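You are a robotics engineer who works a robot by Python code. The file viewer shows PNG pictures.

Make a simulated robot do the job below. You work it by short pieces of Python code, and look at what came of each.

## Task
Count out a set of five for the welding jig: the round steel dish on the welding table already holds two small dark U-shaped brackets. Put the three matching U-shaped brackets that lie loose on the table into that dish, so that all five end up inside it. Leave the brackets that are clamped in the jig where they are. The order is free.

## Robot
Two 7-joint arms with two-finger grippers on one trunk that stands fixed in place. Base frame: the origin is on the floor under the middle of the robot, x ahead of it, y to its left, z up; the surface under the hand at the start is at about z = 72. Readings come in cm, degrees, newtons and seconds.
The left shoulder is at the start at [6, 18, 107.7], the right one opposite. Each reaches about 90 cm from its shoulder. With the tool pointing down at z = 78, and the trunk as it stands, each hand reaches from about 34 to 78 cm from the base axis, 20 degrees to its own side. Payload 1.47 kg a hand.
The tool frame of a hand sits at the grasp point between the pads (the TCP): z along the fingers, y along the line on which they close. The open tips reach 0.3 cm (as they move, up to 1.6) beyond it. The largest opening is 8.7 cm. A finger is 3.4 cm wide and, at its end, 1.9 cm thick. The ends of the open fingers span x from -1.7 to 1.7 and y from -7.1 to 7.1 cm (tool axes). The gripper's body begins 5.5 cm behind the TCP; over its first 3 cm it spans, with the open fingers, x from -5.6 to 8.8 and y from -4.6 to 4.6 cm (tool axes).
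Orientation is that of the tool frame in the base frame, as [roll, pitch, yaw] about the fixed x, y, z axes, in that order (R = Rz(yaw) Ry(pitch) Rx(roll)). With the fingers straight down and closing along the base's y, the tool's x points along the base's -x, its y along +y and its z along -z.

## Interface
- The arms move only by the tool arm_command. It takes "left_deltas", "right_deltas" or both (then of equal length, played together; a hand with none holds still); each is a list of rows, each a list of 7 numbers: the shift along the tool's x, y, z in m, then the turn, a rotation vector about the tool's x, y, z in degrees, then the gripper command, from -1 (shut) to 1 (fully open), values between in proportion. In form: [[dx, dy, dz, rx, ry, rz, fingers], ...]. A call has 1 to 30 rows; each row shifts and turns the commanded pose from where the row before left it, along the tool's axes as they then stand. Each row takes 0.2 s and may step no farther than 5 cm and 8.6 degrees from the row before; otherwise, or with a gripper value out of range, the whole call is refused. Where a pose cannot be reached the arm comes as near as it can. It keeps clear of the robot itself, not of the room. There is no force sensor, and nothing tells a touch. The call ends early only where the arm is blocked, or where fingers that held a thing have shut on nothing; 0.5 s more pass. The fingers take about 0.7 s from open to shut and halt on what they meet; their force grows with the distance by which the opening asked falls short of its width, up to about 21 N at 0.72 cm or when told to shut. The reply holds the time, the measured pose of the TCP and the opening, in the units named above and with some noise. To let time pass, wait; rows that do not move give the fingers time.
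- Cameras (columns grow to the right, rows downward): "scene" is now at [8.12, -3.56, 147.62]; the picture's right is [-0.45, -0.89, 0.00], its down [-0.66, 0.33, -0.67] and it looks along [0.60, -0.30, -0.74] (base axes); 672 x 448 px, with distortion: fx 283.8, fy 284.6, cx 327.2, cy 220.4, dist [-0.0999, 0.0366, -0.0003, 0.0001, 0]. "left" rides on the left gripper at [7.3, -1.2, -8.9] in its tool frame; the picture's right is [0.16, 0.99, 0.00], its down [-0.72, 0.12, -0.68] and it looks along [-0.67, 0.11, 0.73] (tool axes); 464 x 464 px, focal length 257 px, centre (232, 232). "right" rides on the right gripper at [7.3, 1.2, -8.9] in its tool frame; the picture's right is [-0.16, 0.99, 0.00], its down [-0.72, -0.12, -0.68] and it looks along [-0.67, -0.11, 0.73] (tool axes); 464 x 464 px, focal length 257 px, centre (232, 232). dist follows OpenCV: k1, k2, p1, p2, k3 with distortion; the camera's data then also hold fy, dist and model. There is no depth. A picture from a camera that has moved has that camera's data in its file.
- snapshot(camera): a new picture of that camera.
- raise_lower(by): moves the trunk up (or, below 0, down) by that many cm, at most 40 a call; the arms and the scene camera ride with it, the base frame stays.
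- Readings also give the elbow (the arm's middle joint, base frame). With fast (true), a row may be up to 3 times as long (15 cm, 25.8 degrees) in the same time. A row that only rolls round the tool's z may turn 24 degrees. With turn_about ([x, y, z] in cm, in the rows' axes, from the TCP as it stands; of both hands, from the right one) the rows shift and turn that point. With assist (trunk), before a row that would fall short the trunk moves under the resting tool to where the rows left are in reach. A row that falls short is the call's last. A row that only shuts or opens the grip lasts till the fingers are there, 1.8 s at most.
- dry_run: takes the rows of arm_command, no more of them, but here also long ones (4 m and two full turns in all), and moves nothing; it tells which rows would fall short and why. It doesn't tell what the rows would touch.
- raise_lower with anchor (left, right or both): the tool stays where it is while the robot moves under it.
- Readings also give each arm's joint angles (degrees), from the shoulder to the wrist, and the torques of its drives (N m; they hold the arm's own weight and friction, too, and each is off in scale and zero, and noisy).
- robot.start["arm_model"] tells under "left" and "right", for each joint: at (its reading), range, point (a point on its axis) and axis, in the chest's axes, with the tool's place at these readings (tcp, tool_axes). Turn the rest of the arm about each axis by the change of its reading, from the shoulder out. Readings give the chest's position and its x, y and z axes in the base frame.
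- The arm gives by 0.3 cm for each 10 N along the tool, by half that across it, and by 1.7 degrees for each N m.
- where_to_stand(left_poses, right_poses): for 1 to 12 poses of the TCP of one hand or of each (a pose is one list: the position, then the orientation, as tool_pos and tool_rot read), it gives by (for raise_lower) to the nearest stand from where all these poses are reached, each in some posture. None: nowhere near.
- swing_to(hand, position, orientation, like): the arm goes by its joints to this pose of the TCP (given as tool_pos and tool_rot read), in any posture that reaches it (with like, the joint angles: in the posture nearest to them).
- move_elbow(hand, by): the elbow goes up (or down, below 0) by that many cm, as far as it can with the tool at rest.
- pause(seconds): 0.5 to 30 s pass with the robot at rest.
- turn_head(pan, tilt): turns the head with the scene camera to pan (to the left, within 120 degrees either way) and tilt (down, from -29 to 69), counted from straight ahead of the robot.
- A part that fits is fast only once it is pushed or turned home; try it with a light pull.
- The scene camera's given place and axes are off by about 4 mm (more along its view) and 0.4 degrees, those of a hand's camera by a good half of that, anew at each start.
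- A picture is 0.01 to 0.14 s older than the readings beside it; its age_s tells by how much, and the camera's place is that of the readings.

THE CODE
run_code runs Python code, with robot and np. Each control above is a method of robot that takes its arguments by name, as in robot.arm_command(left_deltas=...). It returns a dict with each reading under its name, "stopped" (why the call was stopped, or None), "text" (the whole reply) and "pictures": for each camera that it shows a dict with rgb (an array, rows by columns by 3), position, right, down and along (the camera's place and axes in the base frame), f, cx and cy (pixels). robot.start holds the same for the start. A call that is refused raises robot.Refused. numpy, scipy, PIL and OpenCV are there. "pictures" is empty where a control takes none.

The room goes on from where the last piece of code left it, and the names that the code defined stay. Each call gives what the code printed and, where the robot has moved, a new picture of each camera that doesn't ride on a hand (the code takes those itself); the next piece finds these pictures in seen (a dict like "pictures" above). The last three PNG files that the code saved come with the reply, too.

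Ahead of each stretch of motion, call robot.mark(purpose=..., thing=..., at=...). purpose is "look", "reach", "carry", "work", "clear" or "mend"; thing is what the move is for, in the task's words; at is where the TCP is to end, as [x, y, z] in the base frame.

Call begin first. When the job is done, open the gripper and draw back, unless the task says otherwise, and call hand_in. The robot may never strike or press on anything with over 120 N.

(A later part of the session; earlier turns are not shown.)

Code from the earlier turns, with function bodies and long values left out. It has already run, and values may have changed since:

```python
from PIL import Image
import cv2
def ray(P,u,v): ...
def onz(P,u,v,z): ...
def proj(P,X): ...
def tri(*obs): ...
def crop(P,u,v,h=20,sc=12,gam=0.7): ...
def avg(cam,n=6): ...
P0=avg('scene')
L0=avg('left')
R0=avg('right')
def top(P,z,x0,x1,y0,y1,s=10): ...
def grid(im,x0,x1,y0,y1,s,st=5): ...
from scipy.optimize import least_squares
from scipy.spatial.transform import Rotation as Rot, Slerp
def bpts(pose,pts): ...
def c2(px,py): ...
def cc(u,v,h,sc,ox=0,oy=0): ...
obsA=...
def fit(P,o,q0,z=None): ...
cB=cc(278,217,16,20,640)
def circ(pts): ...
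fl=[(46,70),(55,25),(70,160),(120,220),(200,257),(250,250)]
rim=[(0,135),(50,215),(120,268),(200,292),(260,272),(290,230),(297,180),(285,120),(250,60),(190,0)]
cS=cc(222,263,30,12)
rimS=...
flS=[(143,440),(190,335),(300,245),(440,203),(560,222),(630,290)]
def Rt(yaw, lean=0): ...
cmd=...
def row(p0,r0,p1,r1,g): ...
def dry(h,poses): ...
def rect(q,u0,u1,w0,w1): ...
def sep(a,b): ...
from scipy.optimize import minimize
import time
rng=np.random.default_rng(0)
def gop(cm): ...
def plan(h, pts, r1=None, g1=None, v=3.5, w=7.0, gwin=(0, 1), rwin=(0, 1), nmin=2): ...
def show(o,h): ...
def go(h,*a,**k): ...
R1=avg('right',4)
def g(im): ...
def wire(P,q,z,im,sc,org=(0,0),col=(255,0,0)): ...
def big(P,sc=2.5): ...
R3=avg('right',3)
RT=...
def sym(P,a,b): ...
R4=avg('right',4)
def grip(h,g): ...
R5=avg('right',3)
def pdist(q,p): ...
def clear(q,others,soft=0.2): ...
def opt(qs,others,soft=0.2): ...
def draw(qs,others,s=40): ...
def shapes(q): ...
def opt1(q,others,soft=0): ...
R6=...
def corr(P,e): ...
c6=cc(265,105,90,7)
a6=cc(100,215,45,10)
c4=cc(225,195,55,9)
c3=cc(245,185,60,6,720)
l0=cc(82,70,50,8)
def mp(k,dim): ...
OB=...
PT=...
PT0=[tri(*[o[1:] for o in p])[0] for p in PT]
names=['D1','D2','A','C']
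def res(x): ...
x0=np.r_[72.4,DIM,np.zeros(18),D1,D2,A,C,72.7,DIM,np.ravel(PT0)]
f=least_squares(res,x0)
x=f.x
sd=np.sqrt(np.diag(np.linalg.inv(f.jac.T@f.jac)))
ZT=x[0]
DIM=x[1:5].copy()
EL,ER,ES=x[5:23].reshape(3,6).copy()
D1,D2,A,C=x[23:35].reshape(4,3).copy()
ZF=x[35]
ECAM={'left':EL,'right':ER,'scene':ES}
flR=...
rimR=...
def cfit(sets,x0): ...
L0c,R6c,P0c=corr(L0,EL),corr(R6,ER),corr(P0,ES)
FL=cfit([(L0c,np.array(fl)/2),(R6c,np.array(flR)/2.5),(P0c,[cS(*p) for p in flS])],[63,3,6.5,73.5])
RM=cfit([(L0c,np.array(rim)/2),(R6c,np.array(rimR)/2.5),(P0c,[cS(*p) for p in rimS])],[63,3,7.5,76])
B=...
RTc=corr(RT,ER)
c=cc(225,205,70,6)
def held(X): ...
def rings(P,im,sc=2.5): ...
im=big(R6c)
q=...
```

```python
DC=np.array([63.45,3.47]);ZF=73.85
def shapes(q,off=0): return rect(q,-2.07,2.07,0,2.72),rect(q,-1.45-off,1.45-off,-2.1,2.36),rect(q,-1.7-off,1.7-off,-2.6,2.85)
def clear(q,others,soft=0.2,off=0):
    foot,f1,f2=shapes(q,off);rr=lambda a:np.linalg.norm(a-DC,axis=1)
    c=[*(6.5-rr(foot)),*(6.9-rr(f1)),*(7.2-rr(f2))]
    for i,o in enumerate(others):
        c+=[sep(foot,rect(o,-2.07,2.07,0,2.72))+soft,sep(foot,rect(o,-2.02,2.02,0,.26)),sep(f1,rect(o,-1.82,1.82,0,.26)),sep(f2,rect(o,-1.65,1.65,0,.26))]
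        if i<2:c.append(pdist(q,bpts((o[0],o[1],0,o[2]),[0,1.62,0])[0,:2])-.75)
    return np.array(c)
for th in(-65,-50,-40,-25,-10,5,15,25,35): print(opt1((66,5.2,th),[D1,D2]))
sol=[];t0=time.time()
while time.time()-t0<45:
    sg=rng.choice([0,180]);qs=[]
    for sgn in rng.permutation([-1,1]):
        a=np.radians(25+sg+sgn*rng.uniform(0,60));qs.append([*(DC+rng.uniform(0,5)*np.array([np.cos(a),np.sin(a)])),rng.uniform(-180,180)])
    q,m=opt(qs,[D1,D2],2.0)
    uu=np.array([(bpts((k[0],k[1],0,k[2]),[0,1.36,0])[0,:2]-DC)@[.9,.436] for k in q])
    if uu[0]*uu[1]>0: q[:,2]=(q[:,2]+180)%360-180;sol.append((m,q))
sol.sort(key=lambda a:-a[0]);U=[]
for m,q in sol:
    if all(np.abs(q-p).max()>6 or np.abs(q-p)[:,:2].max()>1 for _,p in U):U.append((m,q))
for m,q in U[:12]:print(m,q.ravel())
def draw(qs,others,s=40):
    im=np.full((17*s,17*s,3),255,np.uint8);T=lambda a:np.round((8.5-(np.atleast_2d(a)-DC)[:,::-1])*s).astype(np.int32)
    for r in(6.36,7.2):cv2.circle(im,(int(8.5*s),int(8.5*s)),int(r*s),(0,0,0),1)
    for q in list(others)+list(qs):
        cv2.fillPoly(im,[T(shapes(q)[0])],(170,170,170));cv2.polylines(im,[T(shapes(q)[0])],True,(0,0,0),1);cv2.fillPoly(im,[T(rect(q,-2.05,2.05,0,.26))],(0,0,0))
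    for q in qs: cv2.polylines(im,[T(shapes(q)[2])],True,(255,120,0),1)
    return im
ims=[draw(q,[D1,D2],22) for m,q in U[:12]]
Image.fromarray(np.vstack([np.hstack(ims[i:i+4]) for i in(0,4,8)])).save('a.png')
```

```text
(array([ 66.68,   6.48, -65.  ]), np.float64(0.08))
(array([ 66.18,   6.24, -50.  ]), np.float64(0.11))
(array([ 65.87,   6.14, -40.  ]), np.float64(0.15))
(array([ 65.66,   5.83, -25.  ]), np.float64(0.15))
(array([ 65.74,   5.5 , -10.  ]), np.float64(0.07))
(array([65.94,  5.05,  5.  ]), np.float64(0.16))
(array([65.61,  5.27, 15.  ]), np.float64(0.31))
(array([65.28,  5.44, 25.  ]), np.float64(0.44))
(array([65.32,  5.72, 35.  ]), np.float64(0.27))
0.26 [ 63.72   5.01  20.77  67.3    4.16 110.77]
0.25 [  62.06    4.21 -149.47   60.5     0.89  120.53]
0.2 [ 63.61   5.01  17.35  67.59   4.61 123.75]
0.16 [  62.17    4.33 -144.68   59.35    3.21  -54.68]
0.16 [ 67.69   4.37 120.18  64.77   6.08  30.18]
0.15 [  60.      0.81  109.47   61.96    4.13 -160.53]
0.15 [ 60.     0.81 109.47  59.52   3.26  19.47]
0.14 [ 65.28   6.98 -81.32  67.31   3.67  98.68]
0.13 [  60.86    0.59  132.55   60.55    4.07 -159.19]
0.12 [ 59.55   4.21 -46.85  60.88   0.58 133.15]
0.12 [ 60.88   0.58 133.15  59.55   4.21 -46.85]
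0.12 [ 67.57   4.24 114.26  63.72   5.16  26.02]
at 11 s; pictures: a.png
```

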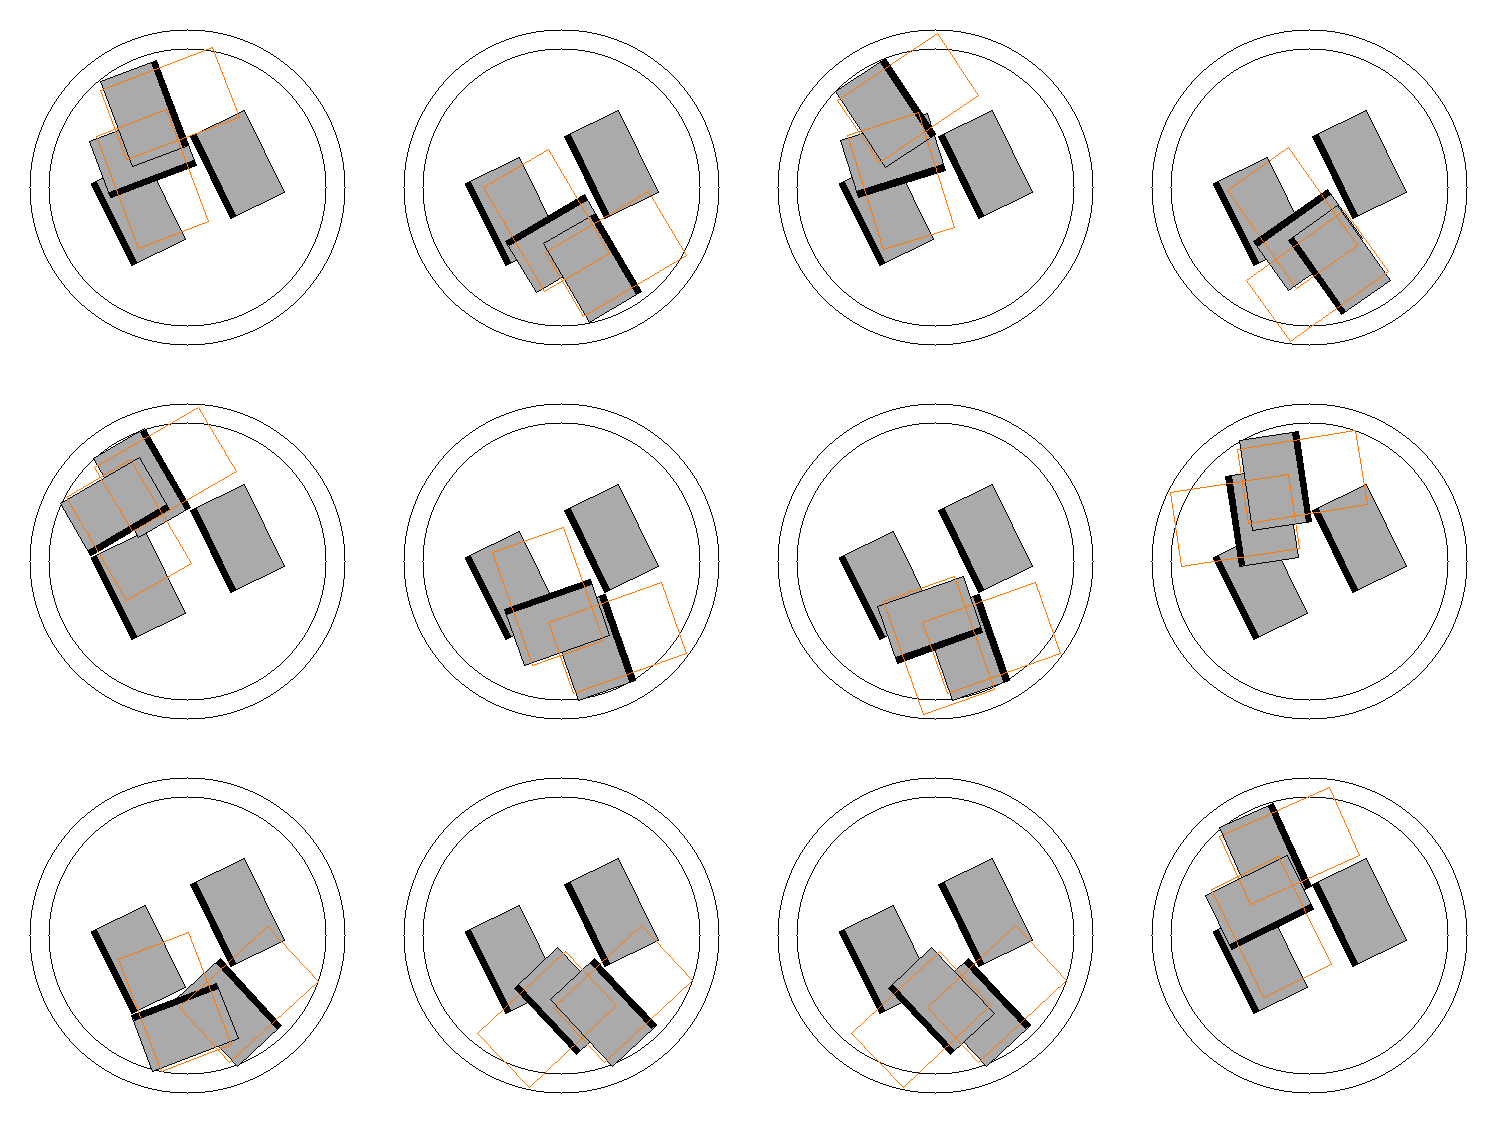

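```python
def optq(q,others,soft=0,off=0,dth=10):
    g_=minimize(lambda x:-x[3],[q[0],q[1],q[2]/30,-.5],constraints={'type':'ineq','fun':lambda x:clear((x[0],x[1],x[2]*30),others,soft,off)-x[3]},bounds=[(None,None)]*2+[((q[2]-dth)/30,(q[2]+dth)/30),(None,None)],method='SLSQP');return g_.x[:3]*[1,1,30],round(g_.x[3],2)
qC,m=optq((65.3,5.5,24),[D1,D2],0,.49);print(qC,m)
tC=bpts((qC[0],qC[1],0,qC[2]),[-.49,.15,0])[0]-[.04,.12,0];print(tC)
robot.mark(purpose='carry',thing='U-shaped bracket into the steel dish',at=[tC[0],tC[1],76.9])
o=go('right',[[tC[0],tC[1],79.9],[tC[0],tC[1],79.0]],Rt(qC[2]+90),rwin=(0,.7),w=8.4)
def view(h,qs,goal=None,n=4):
    P=corr(avg(h,n),ECAM[h]);im=(255*(big(P)/255.)**.75).astype(np.uint8)
    for q in qs:wire(P,q,ZF,im,2.5)
    if goal is not None:wire(P,goal,ZF,im,2.5,col=(0,255,0))
    Image.fromarray(rings(P,im)).save('r.png');return P
R7=view('right',[D1,D2],qC)
```

```text
[65.1   5.66 14.  ] 0.34
[65.32  5.1   0.  ]
None t 12.2 [65.34, 5.19, 79.09] [-180.0, 0.0, -76.0] open 0.02 cmd [65.32  5.1  79.  ] joints [-3.6, 79.8, 28.5, 60.1, -56.8, 62.3, -56.6] tq [-7.39, -22.83, 4.65, -4.95, 0.18, 0.02, 0.0] chest [2.96, -0.09, 107.67]
at 12 s; pictures: scene, r.png
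```

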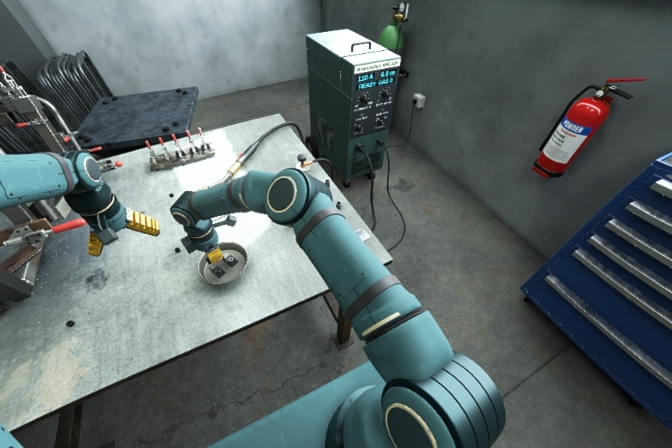

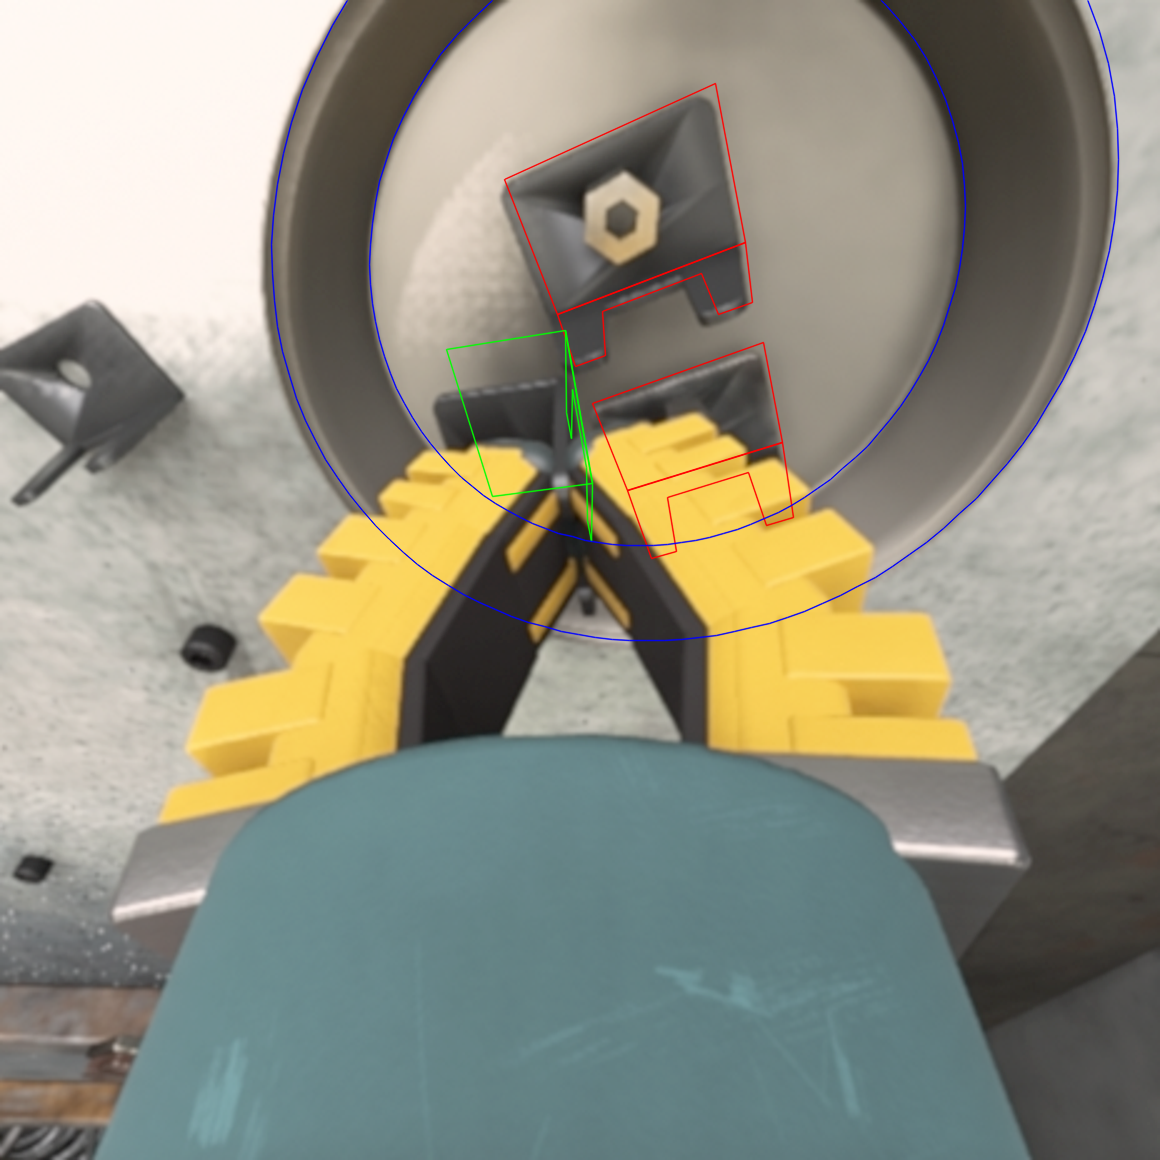

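```python
tC=tC+[.1,.15,0]
robot.mark(purpose='carry',thing='U-shaped bracket into the steel dish',at=[tC[0],tC[1],76.85])
o=go('right',[[tC[0],tC[1],78.3],[tC[0],tC[1],76.85]],v=1.0)
R8=avg('right',2)
robot.mark(purpose='clear',thing='U-shaped bracket in the steel dish',at=[tC[0],tC[1],81])
o=grip('right',gop(1.25))
R9=view('right',[D1,D2],qC)
Image.fromarray(np.hstack([crop(p,225,205,70,4,0.7) for p in(R5,R8,R9)])).save('c.png')
```

```text
None t 13.3 [65.29, 5.31, 76.78] [-180.0, 0.0, -76.0] open 0.02 cmd [65.42  5.25 76.85] joints [-3.6, 82.2, 27.7, 58.3, -57.2, 61.0, -57.0] tq [-6.58, -23.56, 4.64, -4.84, 0.13, -0.08, 0.05] chest [2.96, -0.09, 107.67]
None t 14.2 [65.28, 5.32, 76.75] [-180.0, 0.0, -76.0] open 1.57 cmd [65.42  5.25 76.85] joints [-3.6, 82.3, 27.7, 58.2, -57.2, 61.0, -57.0] tq [-6.95, -23.54, 4.71, -4.86, 0.13, -0.03, 0.07] chest [2.96, -0.09, 107.67]
at 14 s; pictures: scene, r.png, c.png
```

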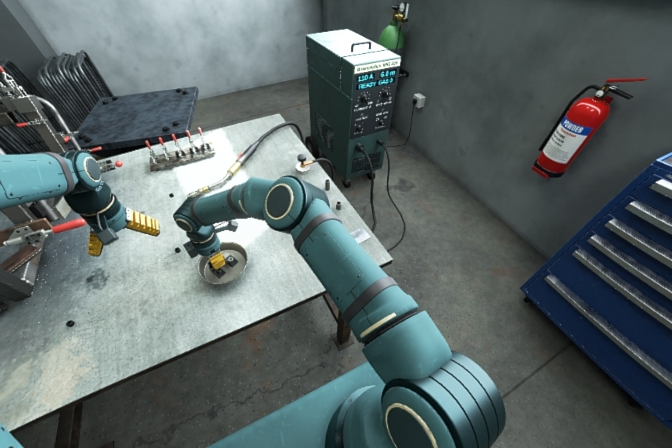

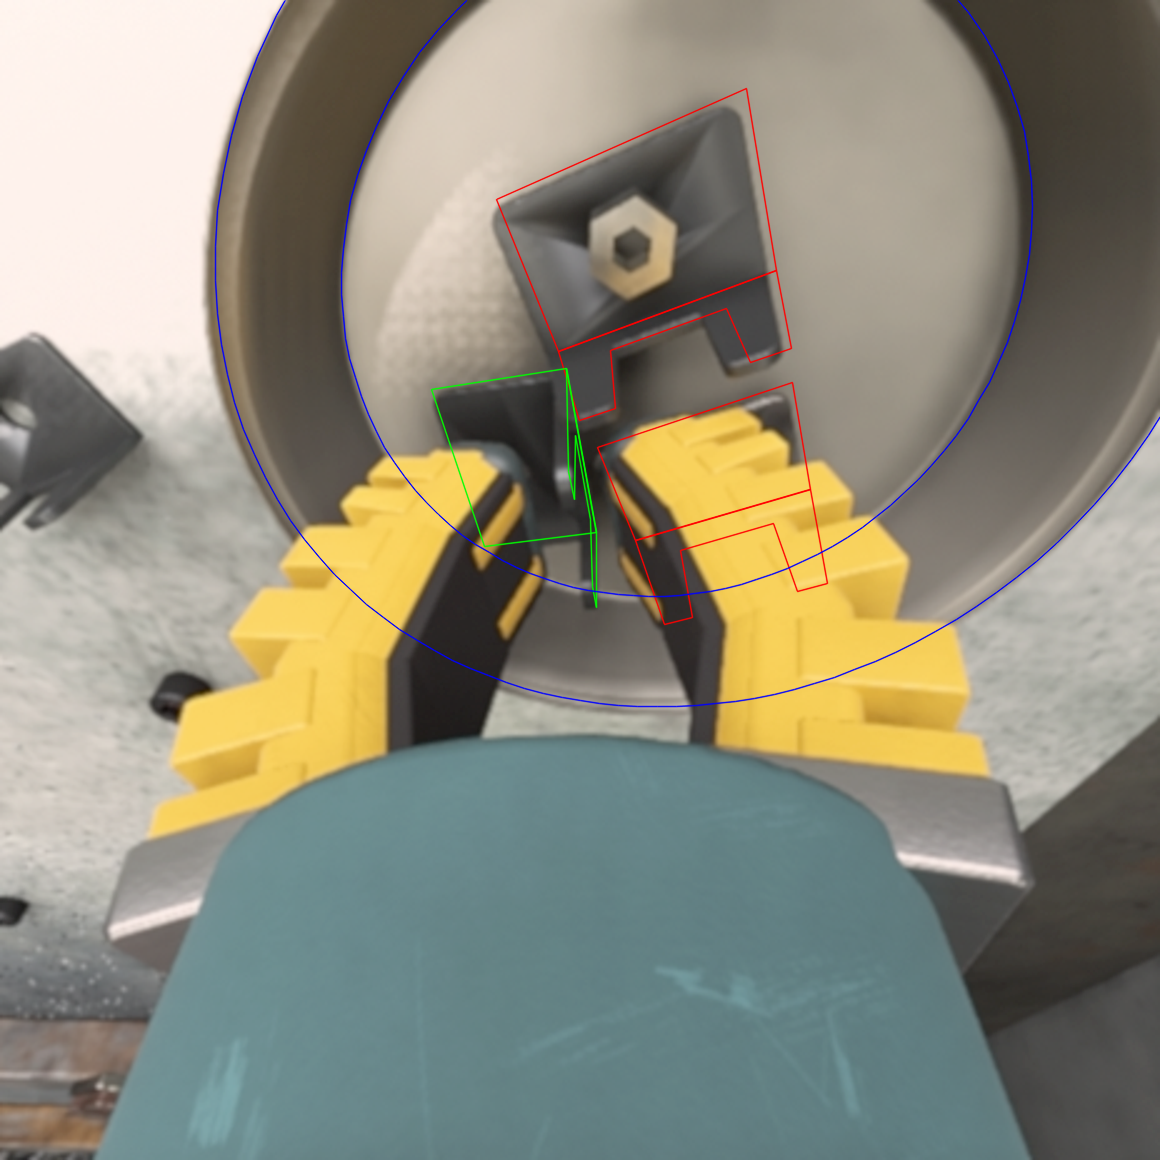

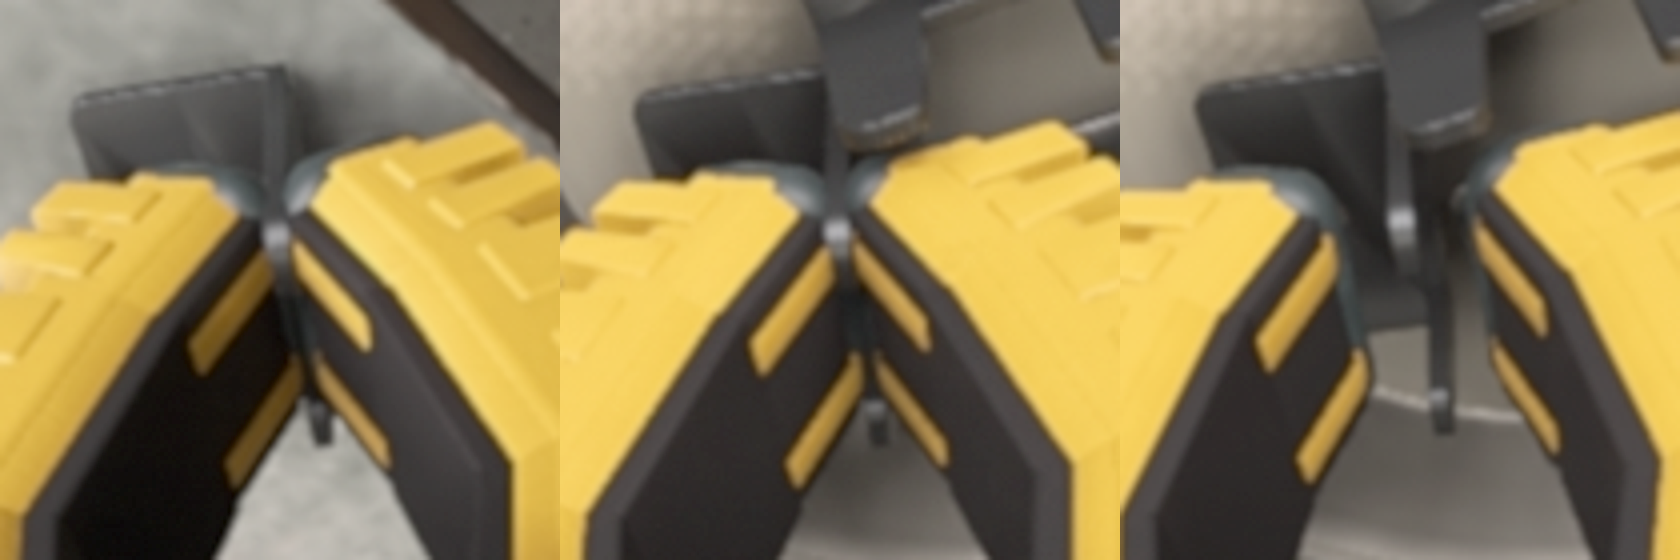

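```python
qC=qC+[.02,.08,0]
gB=bpts((B[0],B[1],ZT,B[2]),[0,.13,0])[0];RB=Rt(B[2]-90,10)
p=cmd['right'][0]
txt=dry('right',[([p[0],p[1],81],cmd['right'][1]),([71,-7,82],Rt(80,6)),([gB[0],gB[1],78.5],RB),([gB[0]+.5,gB[1],75],RB)]);print(txt)
if txt.startswith('every'):
    robot.mark(purpose='clear',thing='U-shaped bracket in the steel dish',at=[p[0],p[1],80])
    o=go('right',[[p[0]-.05,p[1],80]],v=2)
    robot.mark(purpose='reach',thing='loose U-shaped bracket at mid-table',at=[gB[0],gB[1],75.2])
    o=go('right',[[p[0]+1,p[1]-2.5,81.3],[gB[0]-2,gB[1]+3.5,80.5],[gB[0],gB[1],78.3]],RB,gop(2.4),rwin=(0,.85))
    R10=corr(avg('right',4),ER)
    Image.fromarray(wire(R10,B,ZT,big(R10),2.5)).save('r.png')
    Image.fromarray(crop(R10,240,175,55,9,0.7)).save('c.png')
    P7=corr(avg('scene',4),ES);Image.fromarray(crop(P7,222,258,35,12)).save('b.png')
```

```text
right hand would fall short: row 4 (row 4: the arm is stretched; short by 0.9 cm and 0.0 degrees; the last pose is in reach with the trunk moved by -5.0 cm; with assist the robot looks for a place from which the rows are in reach)
at 14 s; pictures: scene
```

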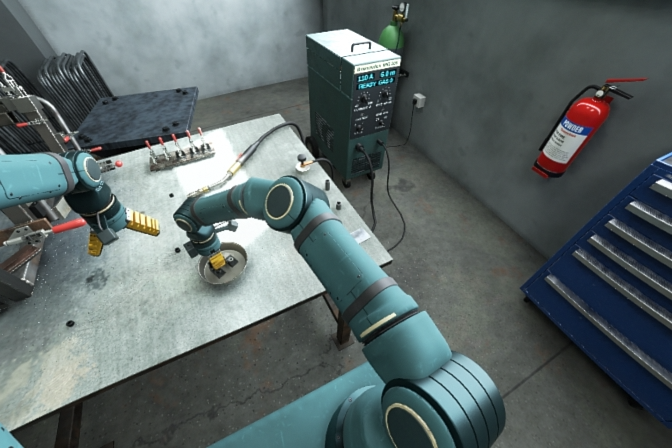

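```python
RB=Rt(B[2]-90,14)
txt=dry('right',[([p[0],p[1],81],cmd['right'][1]),([71,-7,82],Rt(80,8)),([gB[0],gB[1],78.5],RB),([gB[0]+.5,gB[1],74.9],RB)]);print(txt)
gA=bpts((A[0],A[1],ZT,A[2]),[0,.13,0])[0]
for l in(11,13,15):print(l,dry('left',[([gA[0],gA[1],78.5],Rt(A[2]+90,l)),([gA[0]+.5,gA[1],74.9],Rt(A[2]+90,l))]))
if txt.startswith('every'):
    robot.mark(purpose='clear',thing='U-shaped bracket in the steel dish',at=[p[0],p[1],80])
    o=go('right',[[p[0]-.05,p[1],80]],v=2)
    robot.mark(purpose='reach',thing='loose U-shaped bracket at mid-table',at=[gB[0],gB[1],75.1])
    o=go('right',[[p[0]+1,p[1]-2.5,81.3],[gB[0]-2,gB[1]+3.5,80.5],[gB[0],gB[1],78.3]],RB,gop(2.4),rwin=(0,.85))
    R10=corr(avg('right',4),ER)
    Image.fromarray(wire(R10,B,ZT,big(R10),2.5)).save('r.png')
    Image.fromarray(crop(R10,240,175,55,9,0.7)).save('c.png')
    P7=corr(avg('scene',4),ES);Image.fromarray(crop(P7,222,258,35,12)).save('b.png')
```

```text
every row is in reach
11 left hand would fall short: row 1, 2 (row 1: the arm would meet the other arm; short by 22.5 cm and 24.0 degrees; no clear posture reaches the last pose from here; with assist the robot looks for a place from which the rows are in reach)
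13 left hand would fall short: row 1, 2 (row 1: the arm would meet the other arm; short by 22.5 cm and 24.0 degrees; no clear posture reaches the last pose from here; with assist the robot looks for a place from which the rows are in reach)
15 left hand would fall short: row 1, 2 (row 1: the arm would meet the other arm; short by 22.5 cm and 25.0 degrees; no clear posture reaches the last pose from here; with assist the robot looks for a place from which the rows are in reach)
None t 15.0 [65.2, 5.41, 80.03] [-180.0, 0.0, -75.9] open 1.57 cmd [65.37  5.25 80.  ] joints [-4.2, 78.7, 28.3, 60.4, -55.9, 62.7, -56.6] tq [-7.29, -22.63, 4.29, -5.1, 0.21, 0.02, 0.05] chest [2.95, -0.09, 107.67]
None t 17.9 [76.72, -18.85, 78.25] [179.8, 14.2, -124.0] open 2.29 cmd [ 76.67 -19.01  78.3 ] joints [15.3, 82.9, 30.7, 34.4, -43.0, 60.6, -50.2] tq [-6.98, -25.15, 3.23, -4.97, 0.22, -0.32, 0.07] chest [3.03, -0.02, 107.67]
at 18 s; pictures: scene, r.png, c.png, b.png
```

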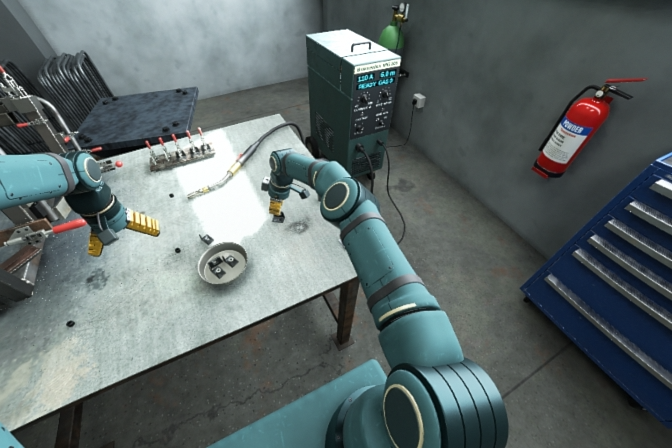

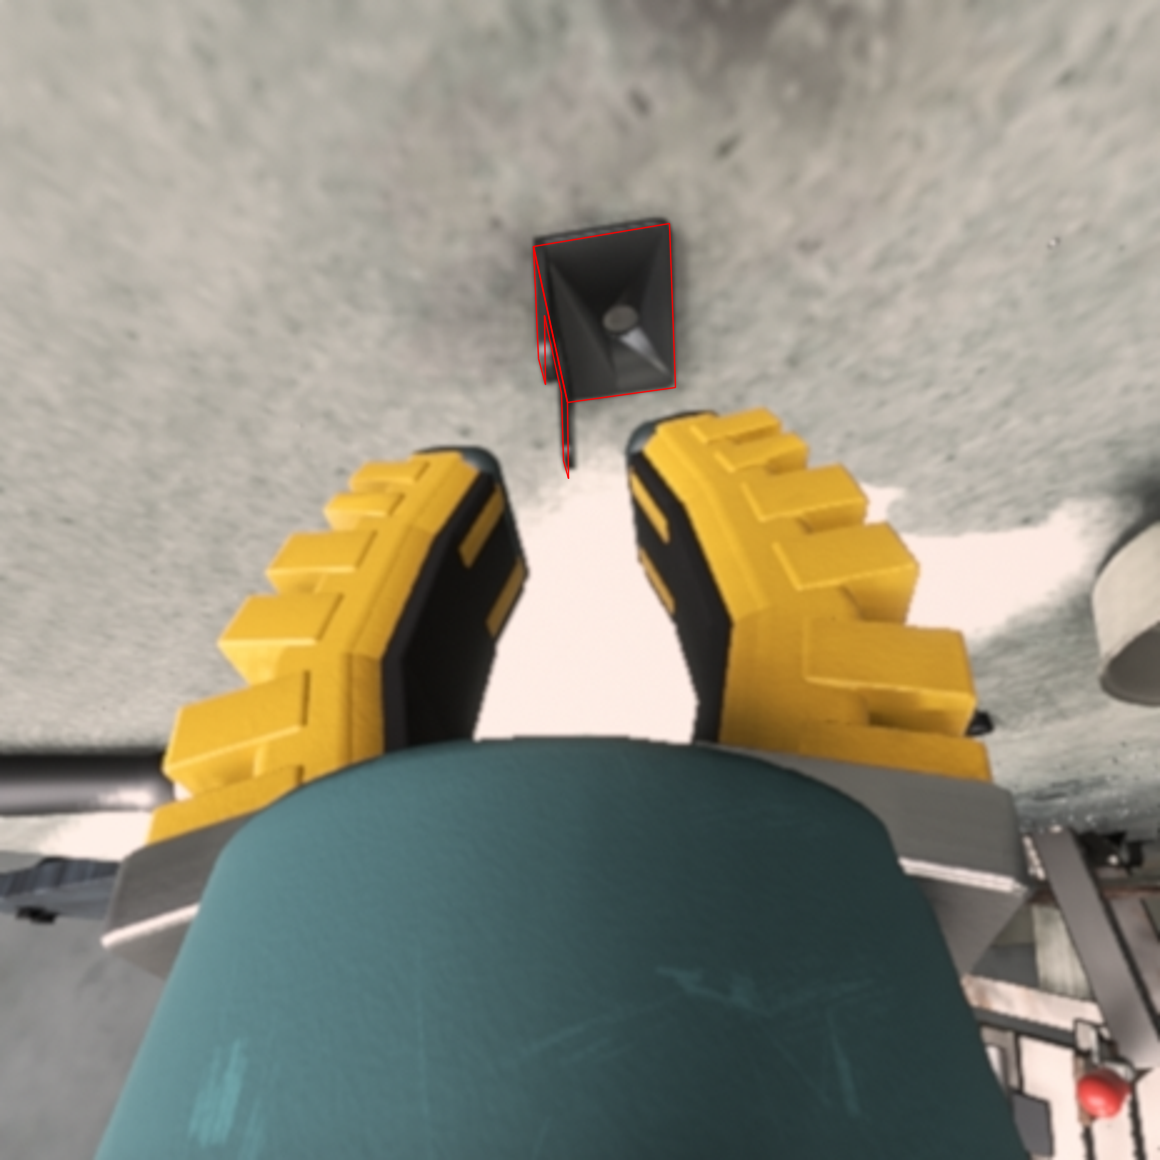

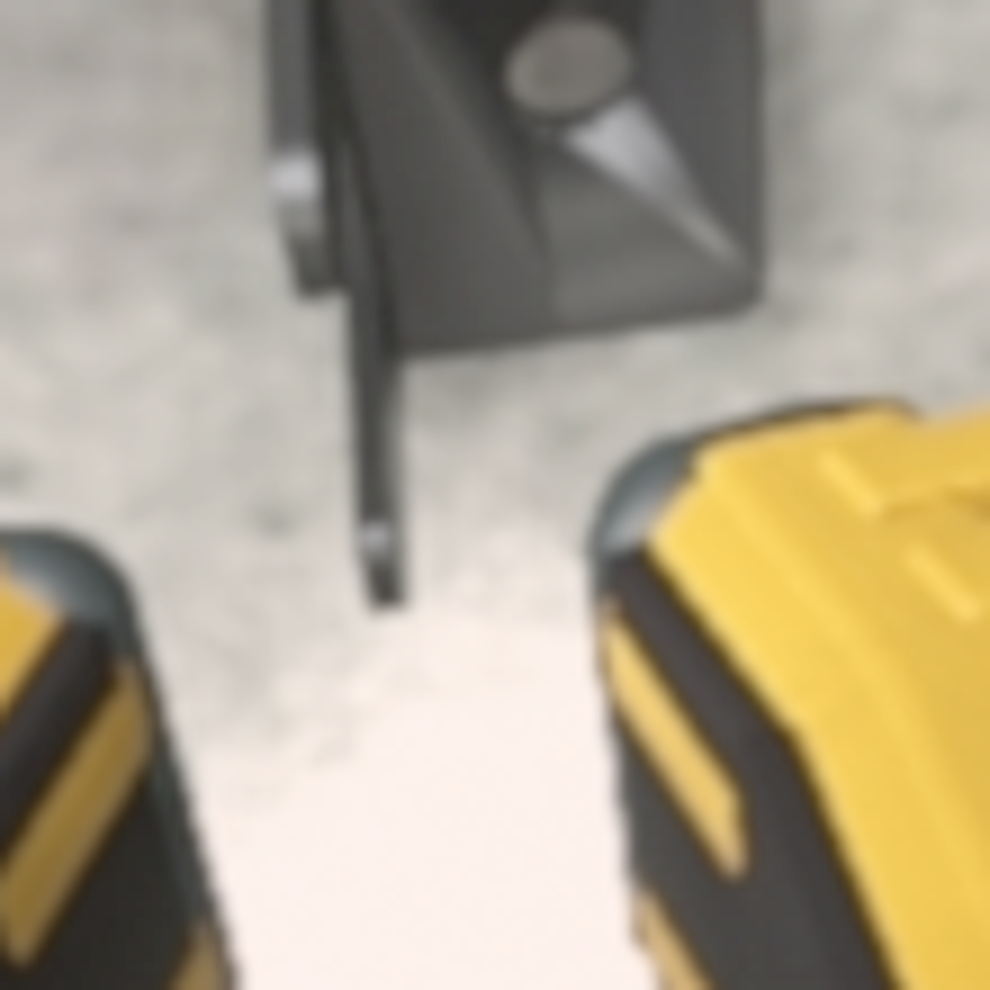

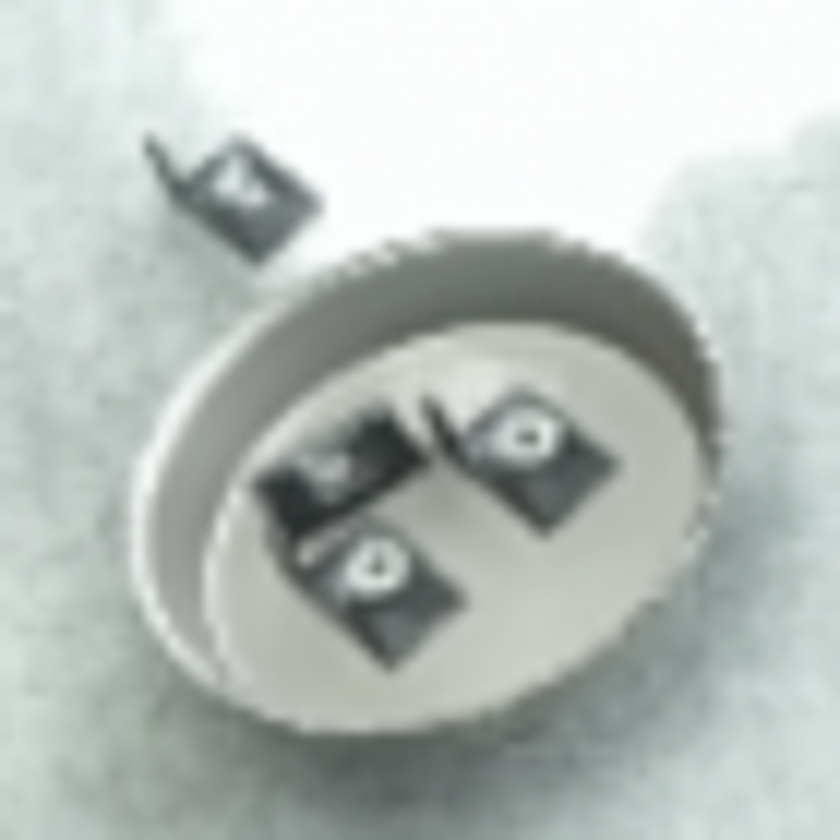

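```python
c=cc(240,175,55,9)
B=fit(R10,{(1,'o',0):(533/2.5,238/2.5),(1,'f',0):(670/2.5,220/2.5),(-1,'f',0):c(764,305),(-1,'i',0):c(402,360),(-1,'o',1):c(368,615)},B)
gB=bpts((B[0],B[1],ZT,B[2]),[.12,.13,0])[0]-[.03,.12,0]
robot.mark(purpose='reach',thing='loose U-shaped bracket at mid-table',at=[gB[0],gB[1],75.1])
o=go('right',[[gB[0],gB[1],77.2],[gB[0],gB[1],75.1]],Rt(B[2]-90,14),v=1.4)
R11=corr(avg('right',3),ER)
Image.fromarray(wire(R11,B,ZT,(255*(big(R11)/255.)**.75).astype(np.uint8),2.5)).save('r.png')
D1=D1+[.05,.08,0];D2=D2+[.05,.08,0];DC=DC+[.08,.06]
def opt2(qs,others,soft,mo=.3):
    un=lambda x:[(x[4*i],x[4*i+1],x[4*i+2]*30) for i in range(2)]
    cons=lambda x:np.concatenate([clear(q,others+un(x)[:i],soft,x[4*i+3]) for i,q in enumerate(un(x))])-x[-1]
    g_=minimize(lambda x:-x[-1],[v for q in qs for v in(q[0],q[1],q[2]/30,0)]+[-.5],constraints={'type':'ineq','fun':cons},bounds=([(None,None)]*3+[(-mo,mo)])*2+[(None,None)],method='SLSQP')
    return np.array(un(g_.x)),g_.x[[3,7]],round(g_.x[-1]+cons(g_.x).min(),2)
ims=[]
for qs,sf in[([(62.06,4.21,-149.5),(60.5,.89,120.5)],2.5),([(62.17,4.33,-144.7),(59.35,3.21,-54.7)],2.5),([(60,.81,109.5),(61.96,4.13,-160.5)],2.5),([(60,.81,109.5),(59.5,3.26,19.5)],2.5),([(60.86,.59,132.5),(60.55,4.07,-159)],2.5),([(60.88,.58,133),(59.55,4.21,-47)],2.5),([(60.9,0,141),(59.7,4,174)],.6),([(59.7,4,177),(60,2,-85)],1.5)]:
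    q,of,m=opt2(qs,[D1,D2,qC],sf);print(m,q.ravel(),of);ims.append(draw(q,[D1,D2,qC],22))
Image.fromarray(np.vstack([np.hstack(ims[i:i+4]) for i in(0,4)])).save('a.png')
```

```text
[ 76.68 -19.24 144.99] 0.9270445586227538
None t 18.8 [76.61, -19.48, 74.92] [179.9, 14.2, -124.8] open 2.29 cmd [ 76.48 -19.39  75.1 ] joints [15.7, 86.6, 30.1, 31.2, -42.8, 59.1, -51.4] tq [-7.24, -25.47, 3.11, -4.75, 0.28, -0.16, 0.02] chest [3.05, -0.02, 107.67]
0.29 [  62.01    4.18 -154.21   60.57    1.08  119.57] [ 0.   -0.01]
0.27 [  62.06    4.23 -152.27   59.31    3.52  -58.88] [ 0.  -0.3]
0.2 [  59.95    1.01   98.68   61.3     3.77 -171.32] [0.3 0.3]
0.18 [ 59.98   0.93 100.17  59.42   3.38  14.82] [0.29 0.23]
0.27 [  60.78    1.15  119.89   60.79    4.16 -150.11] [-0.3 -0.3]
0.2 [ 61.06   0.8  135.74  59.63   4.08 -44.26] [-0.3  -0.08]
-0.02 [ 60.73  -0.11 117.56  60.27   3.71 164.2 ] [0.3 0. ]
-0.23 [  59.9     4.13  170.55   60.76    1.97 -104.09] [ 0.   -0.24]
at 19 s; pictures: scene, r.png, a.png
```

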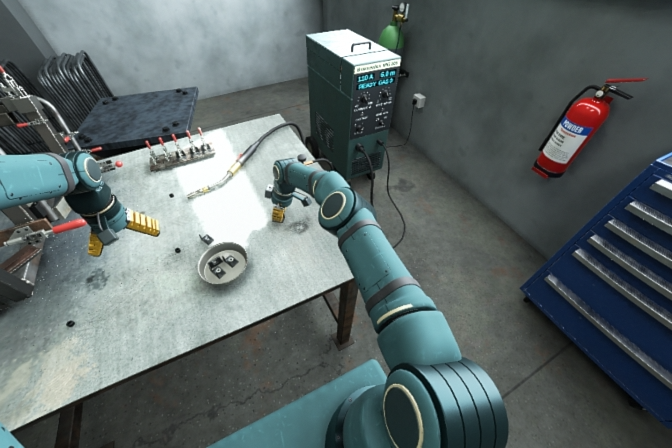

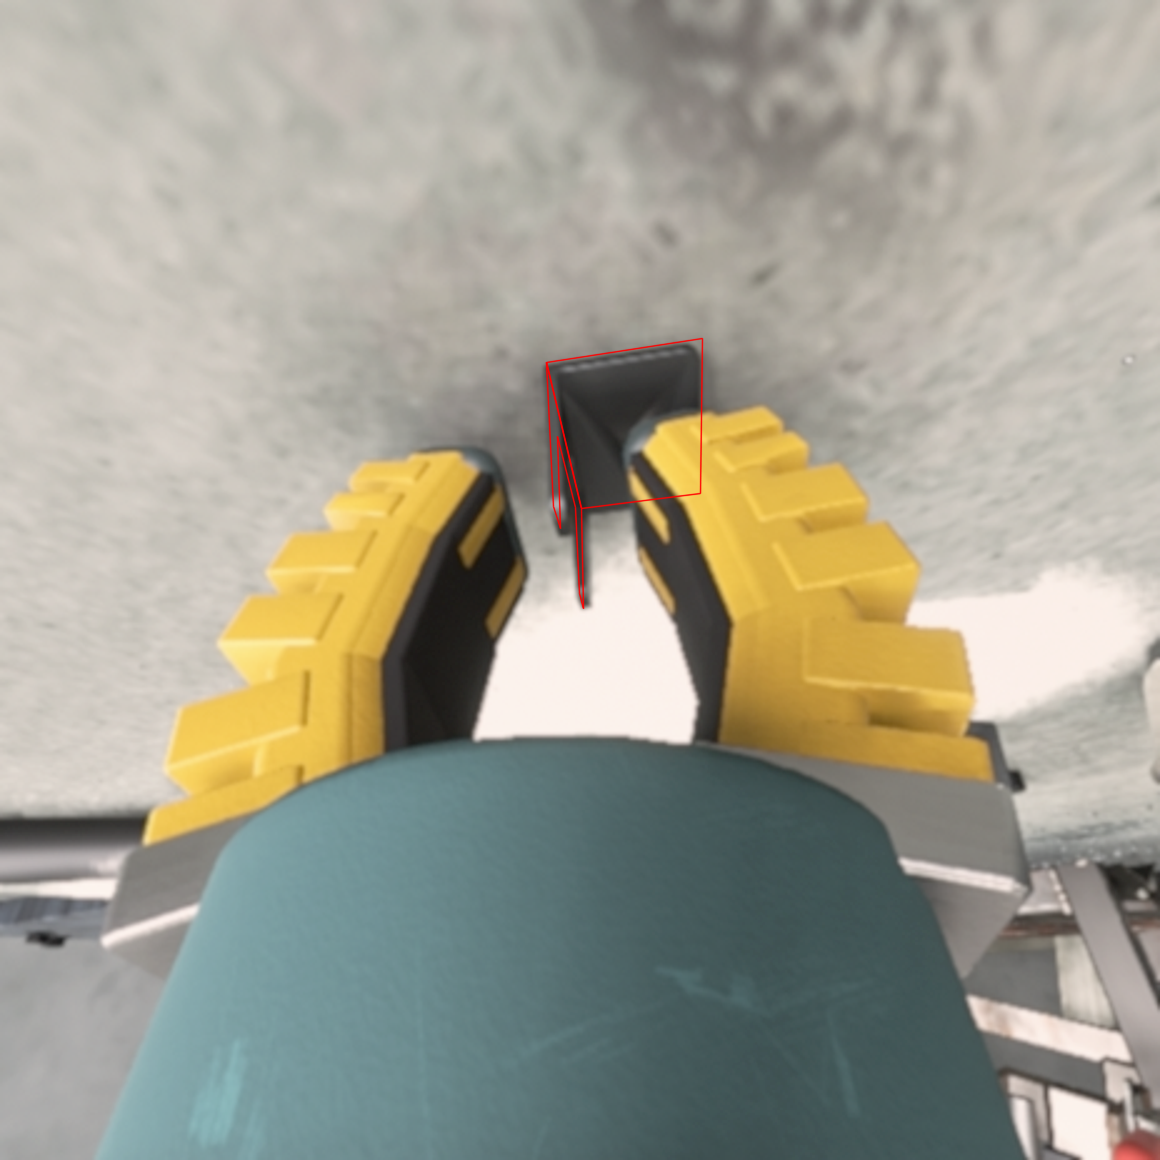

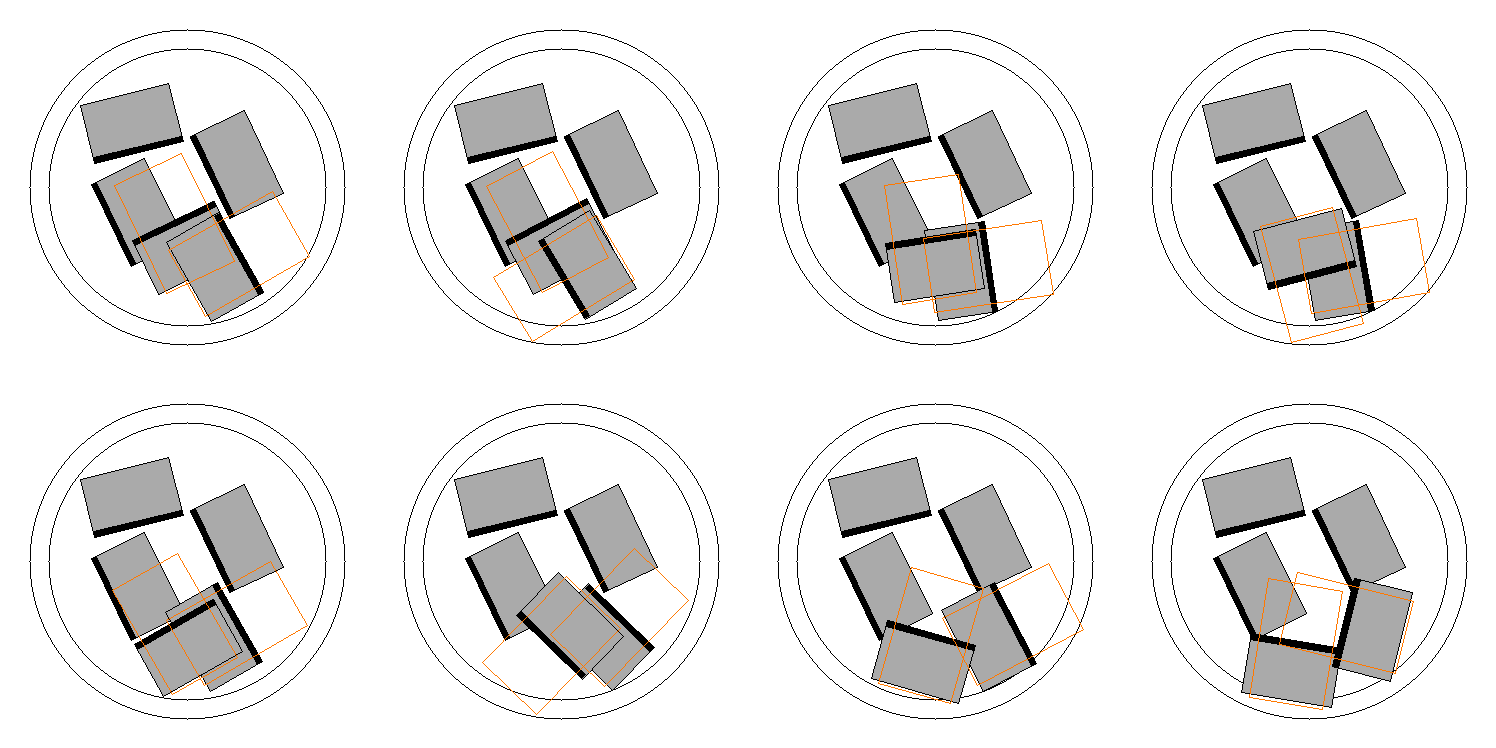

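```python
o=grip('right',-1)
R12=corr(avg('right',3),ER);oB=o
Image.fromarray(crop(R12,240,195,60,9,0.6)).save('c.png')
qB,m=optq((60.78,1.15,120),[D1,D2,qC],0.25,-.2,5);print(qB,m)
print(optq((60.79,4.16,-150),[D1,D2,qC,qB],2.5,-.3,10))
tB=bpts((qB[0],qB[1],0,qB[2]),[.24,.13,0])[0]
print(dry('right',[([76,-19,80],cmd['right'][1]),([tB[0],tB[1],81],Rt(qB[2]-90,14)),([tB[0],tB[1],76.5],Rt(qB[2]-90,14))]))
```

```text
None t 19.6 [76.6, -19.47, 74.97] [179.9, 14.2, -124.8] open 0.01 cmd [ 76.48 -19.39  75.1 ] joints [15.7, 86.5, 30.1, 31.3, -42.8, 59.1, -51.4] tq [-7.47, -24.36, 2.37, -5.02, 0.3, -0.27, 0.12] chest [3.03, -0.02, 107.67]
[ 60.69   0.82 125.  ] 0.18
(array([  60.8 ,    4.11, -149.51]), np.float64(0.3))
every row is in reach
at 20 s; pictures: scene, c.png
```

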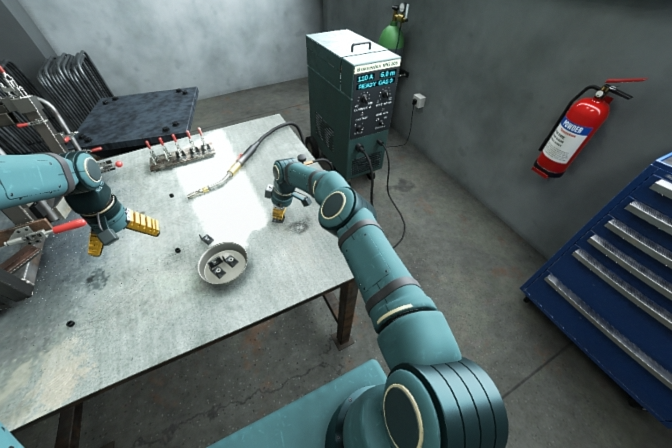

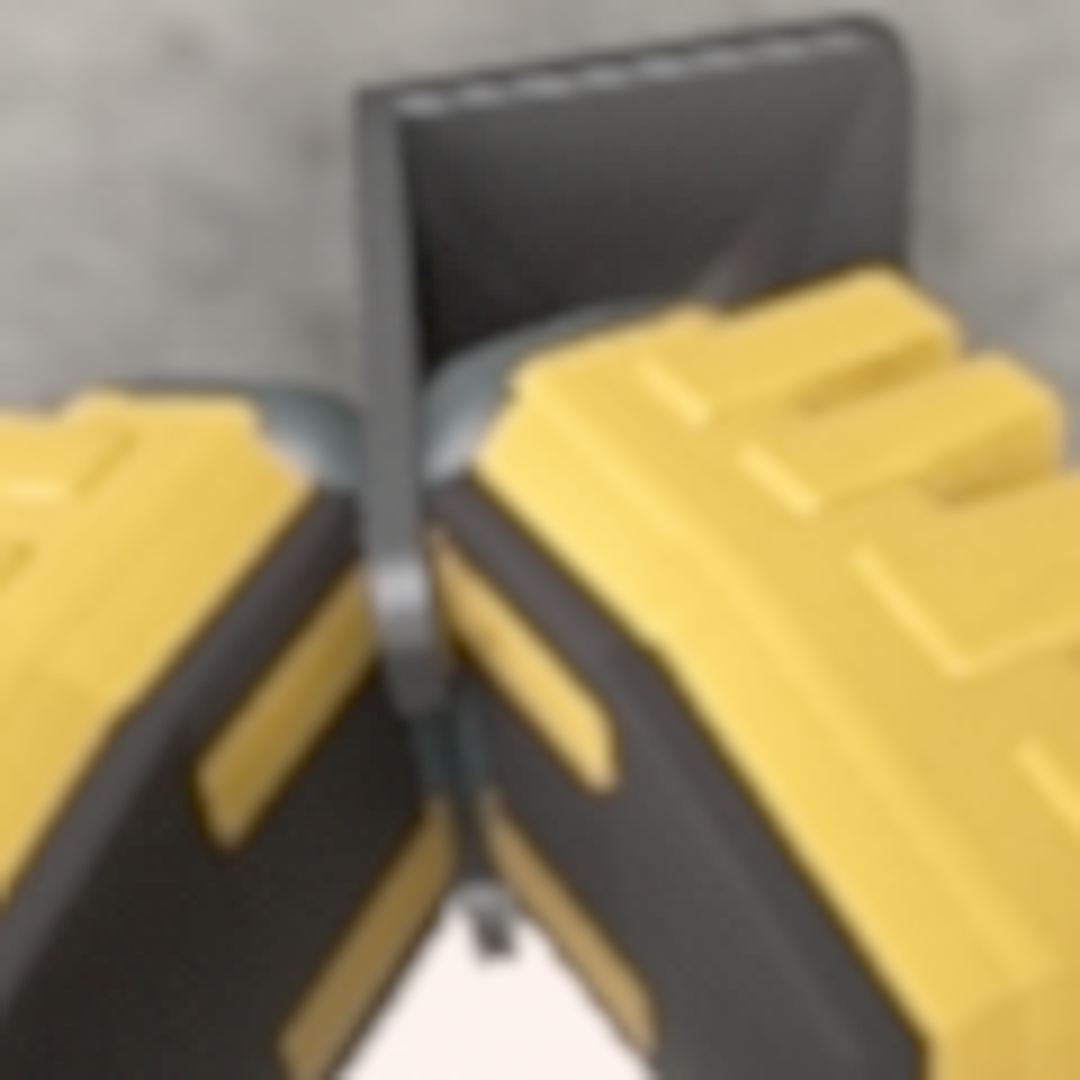

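```python
c=cc(240,195,60,9)
Bg=fit(R12,{(1,'o',0):c(352,88),(1,'f',0):c(915,22),(1,'o',1):c(368,600),(-1,'o',1):c(478,968)},B)
def rel(q,o,h):
    t=np.radians(q[2]);d=np.array(o[h+'_tool_pos'])-[q[0],q[1],ZT];return np.array([d[:2]@[-np.sin(t),np.cos(t)],d[:2]@[np.cos(t),np.sin(t)],d[2]])
rB=rel(Bg,oB,'right');print(rB)
qB,m=optq((60.7,1,123),[D1,D2,qC],0.25,-(rB[0]-.1),5);print(qB,m,clear(qB,[D1,D2,qC],0,-(rB[0]-.1)))
tB=bpts((qB[0],qB[1],0,qB[2]),[rB[0],.13,0])[0]
p=cmd['right'][0]
robot.mark(purpose='carry',thing='U-shaped bracket into the steel dish',at=[tB[0],tB[1],76.6])
o=go('right',[[p[0]-.2,p[1]+.2,78],[p[0]-3.5,p[1]+4.5,81.3],[tB[0]+2.5,tB[1]-3,81.6],[tB[0],tB[1],80]],Rt(qB[2]-90,14),rwin=(.1,.95))
R13=view('right',[D1,D2,qC],qB)
Image.fromarray(np.hstack([crop(p,240,195,60,6,0.6) for p in(R12,R13)])).save('c.png')
```

```text
[ 76.69 -19.21 144.53] 0.75199707314016
[ 0.26 -0.08  2.52]
[ 60.8    0.82 128.  ] 0.19 [ 4.69  0.6   0.19  3.64  3.31  0.9   1.15  3.74  3.39  0.75  1.04  3.9
  0.18  0.19  0.4   0.32  1.7  -0.06  1.76  2.28  1.75  1.4   3.52  3.54
  4.4   4.22]
None t 22.5 [60.35, 0.8, 79.93] [179.7, 14.1, -142.0] open 0.01 cmd [60.52  0.76 80.  ] joints [-4.7, 61.9, 11.7, 92.2, -55.3, 28.1, 19.5] tq [-5.83, -20.78, 4.39, -5.03, 0.22, -0.24, 0.04] chest [3.06, -0.03, 107.72]
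at 22 s; pictures: scene, r.png, c.png
```

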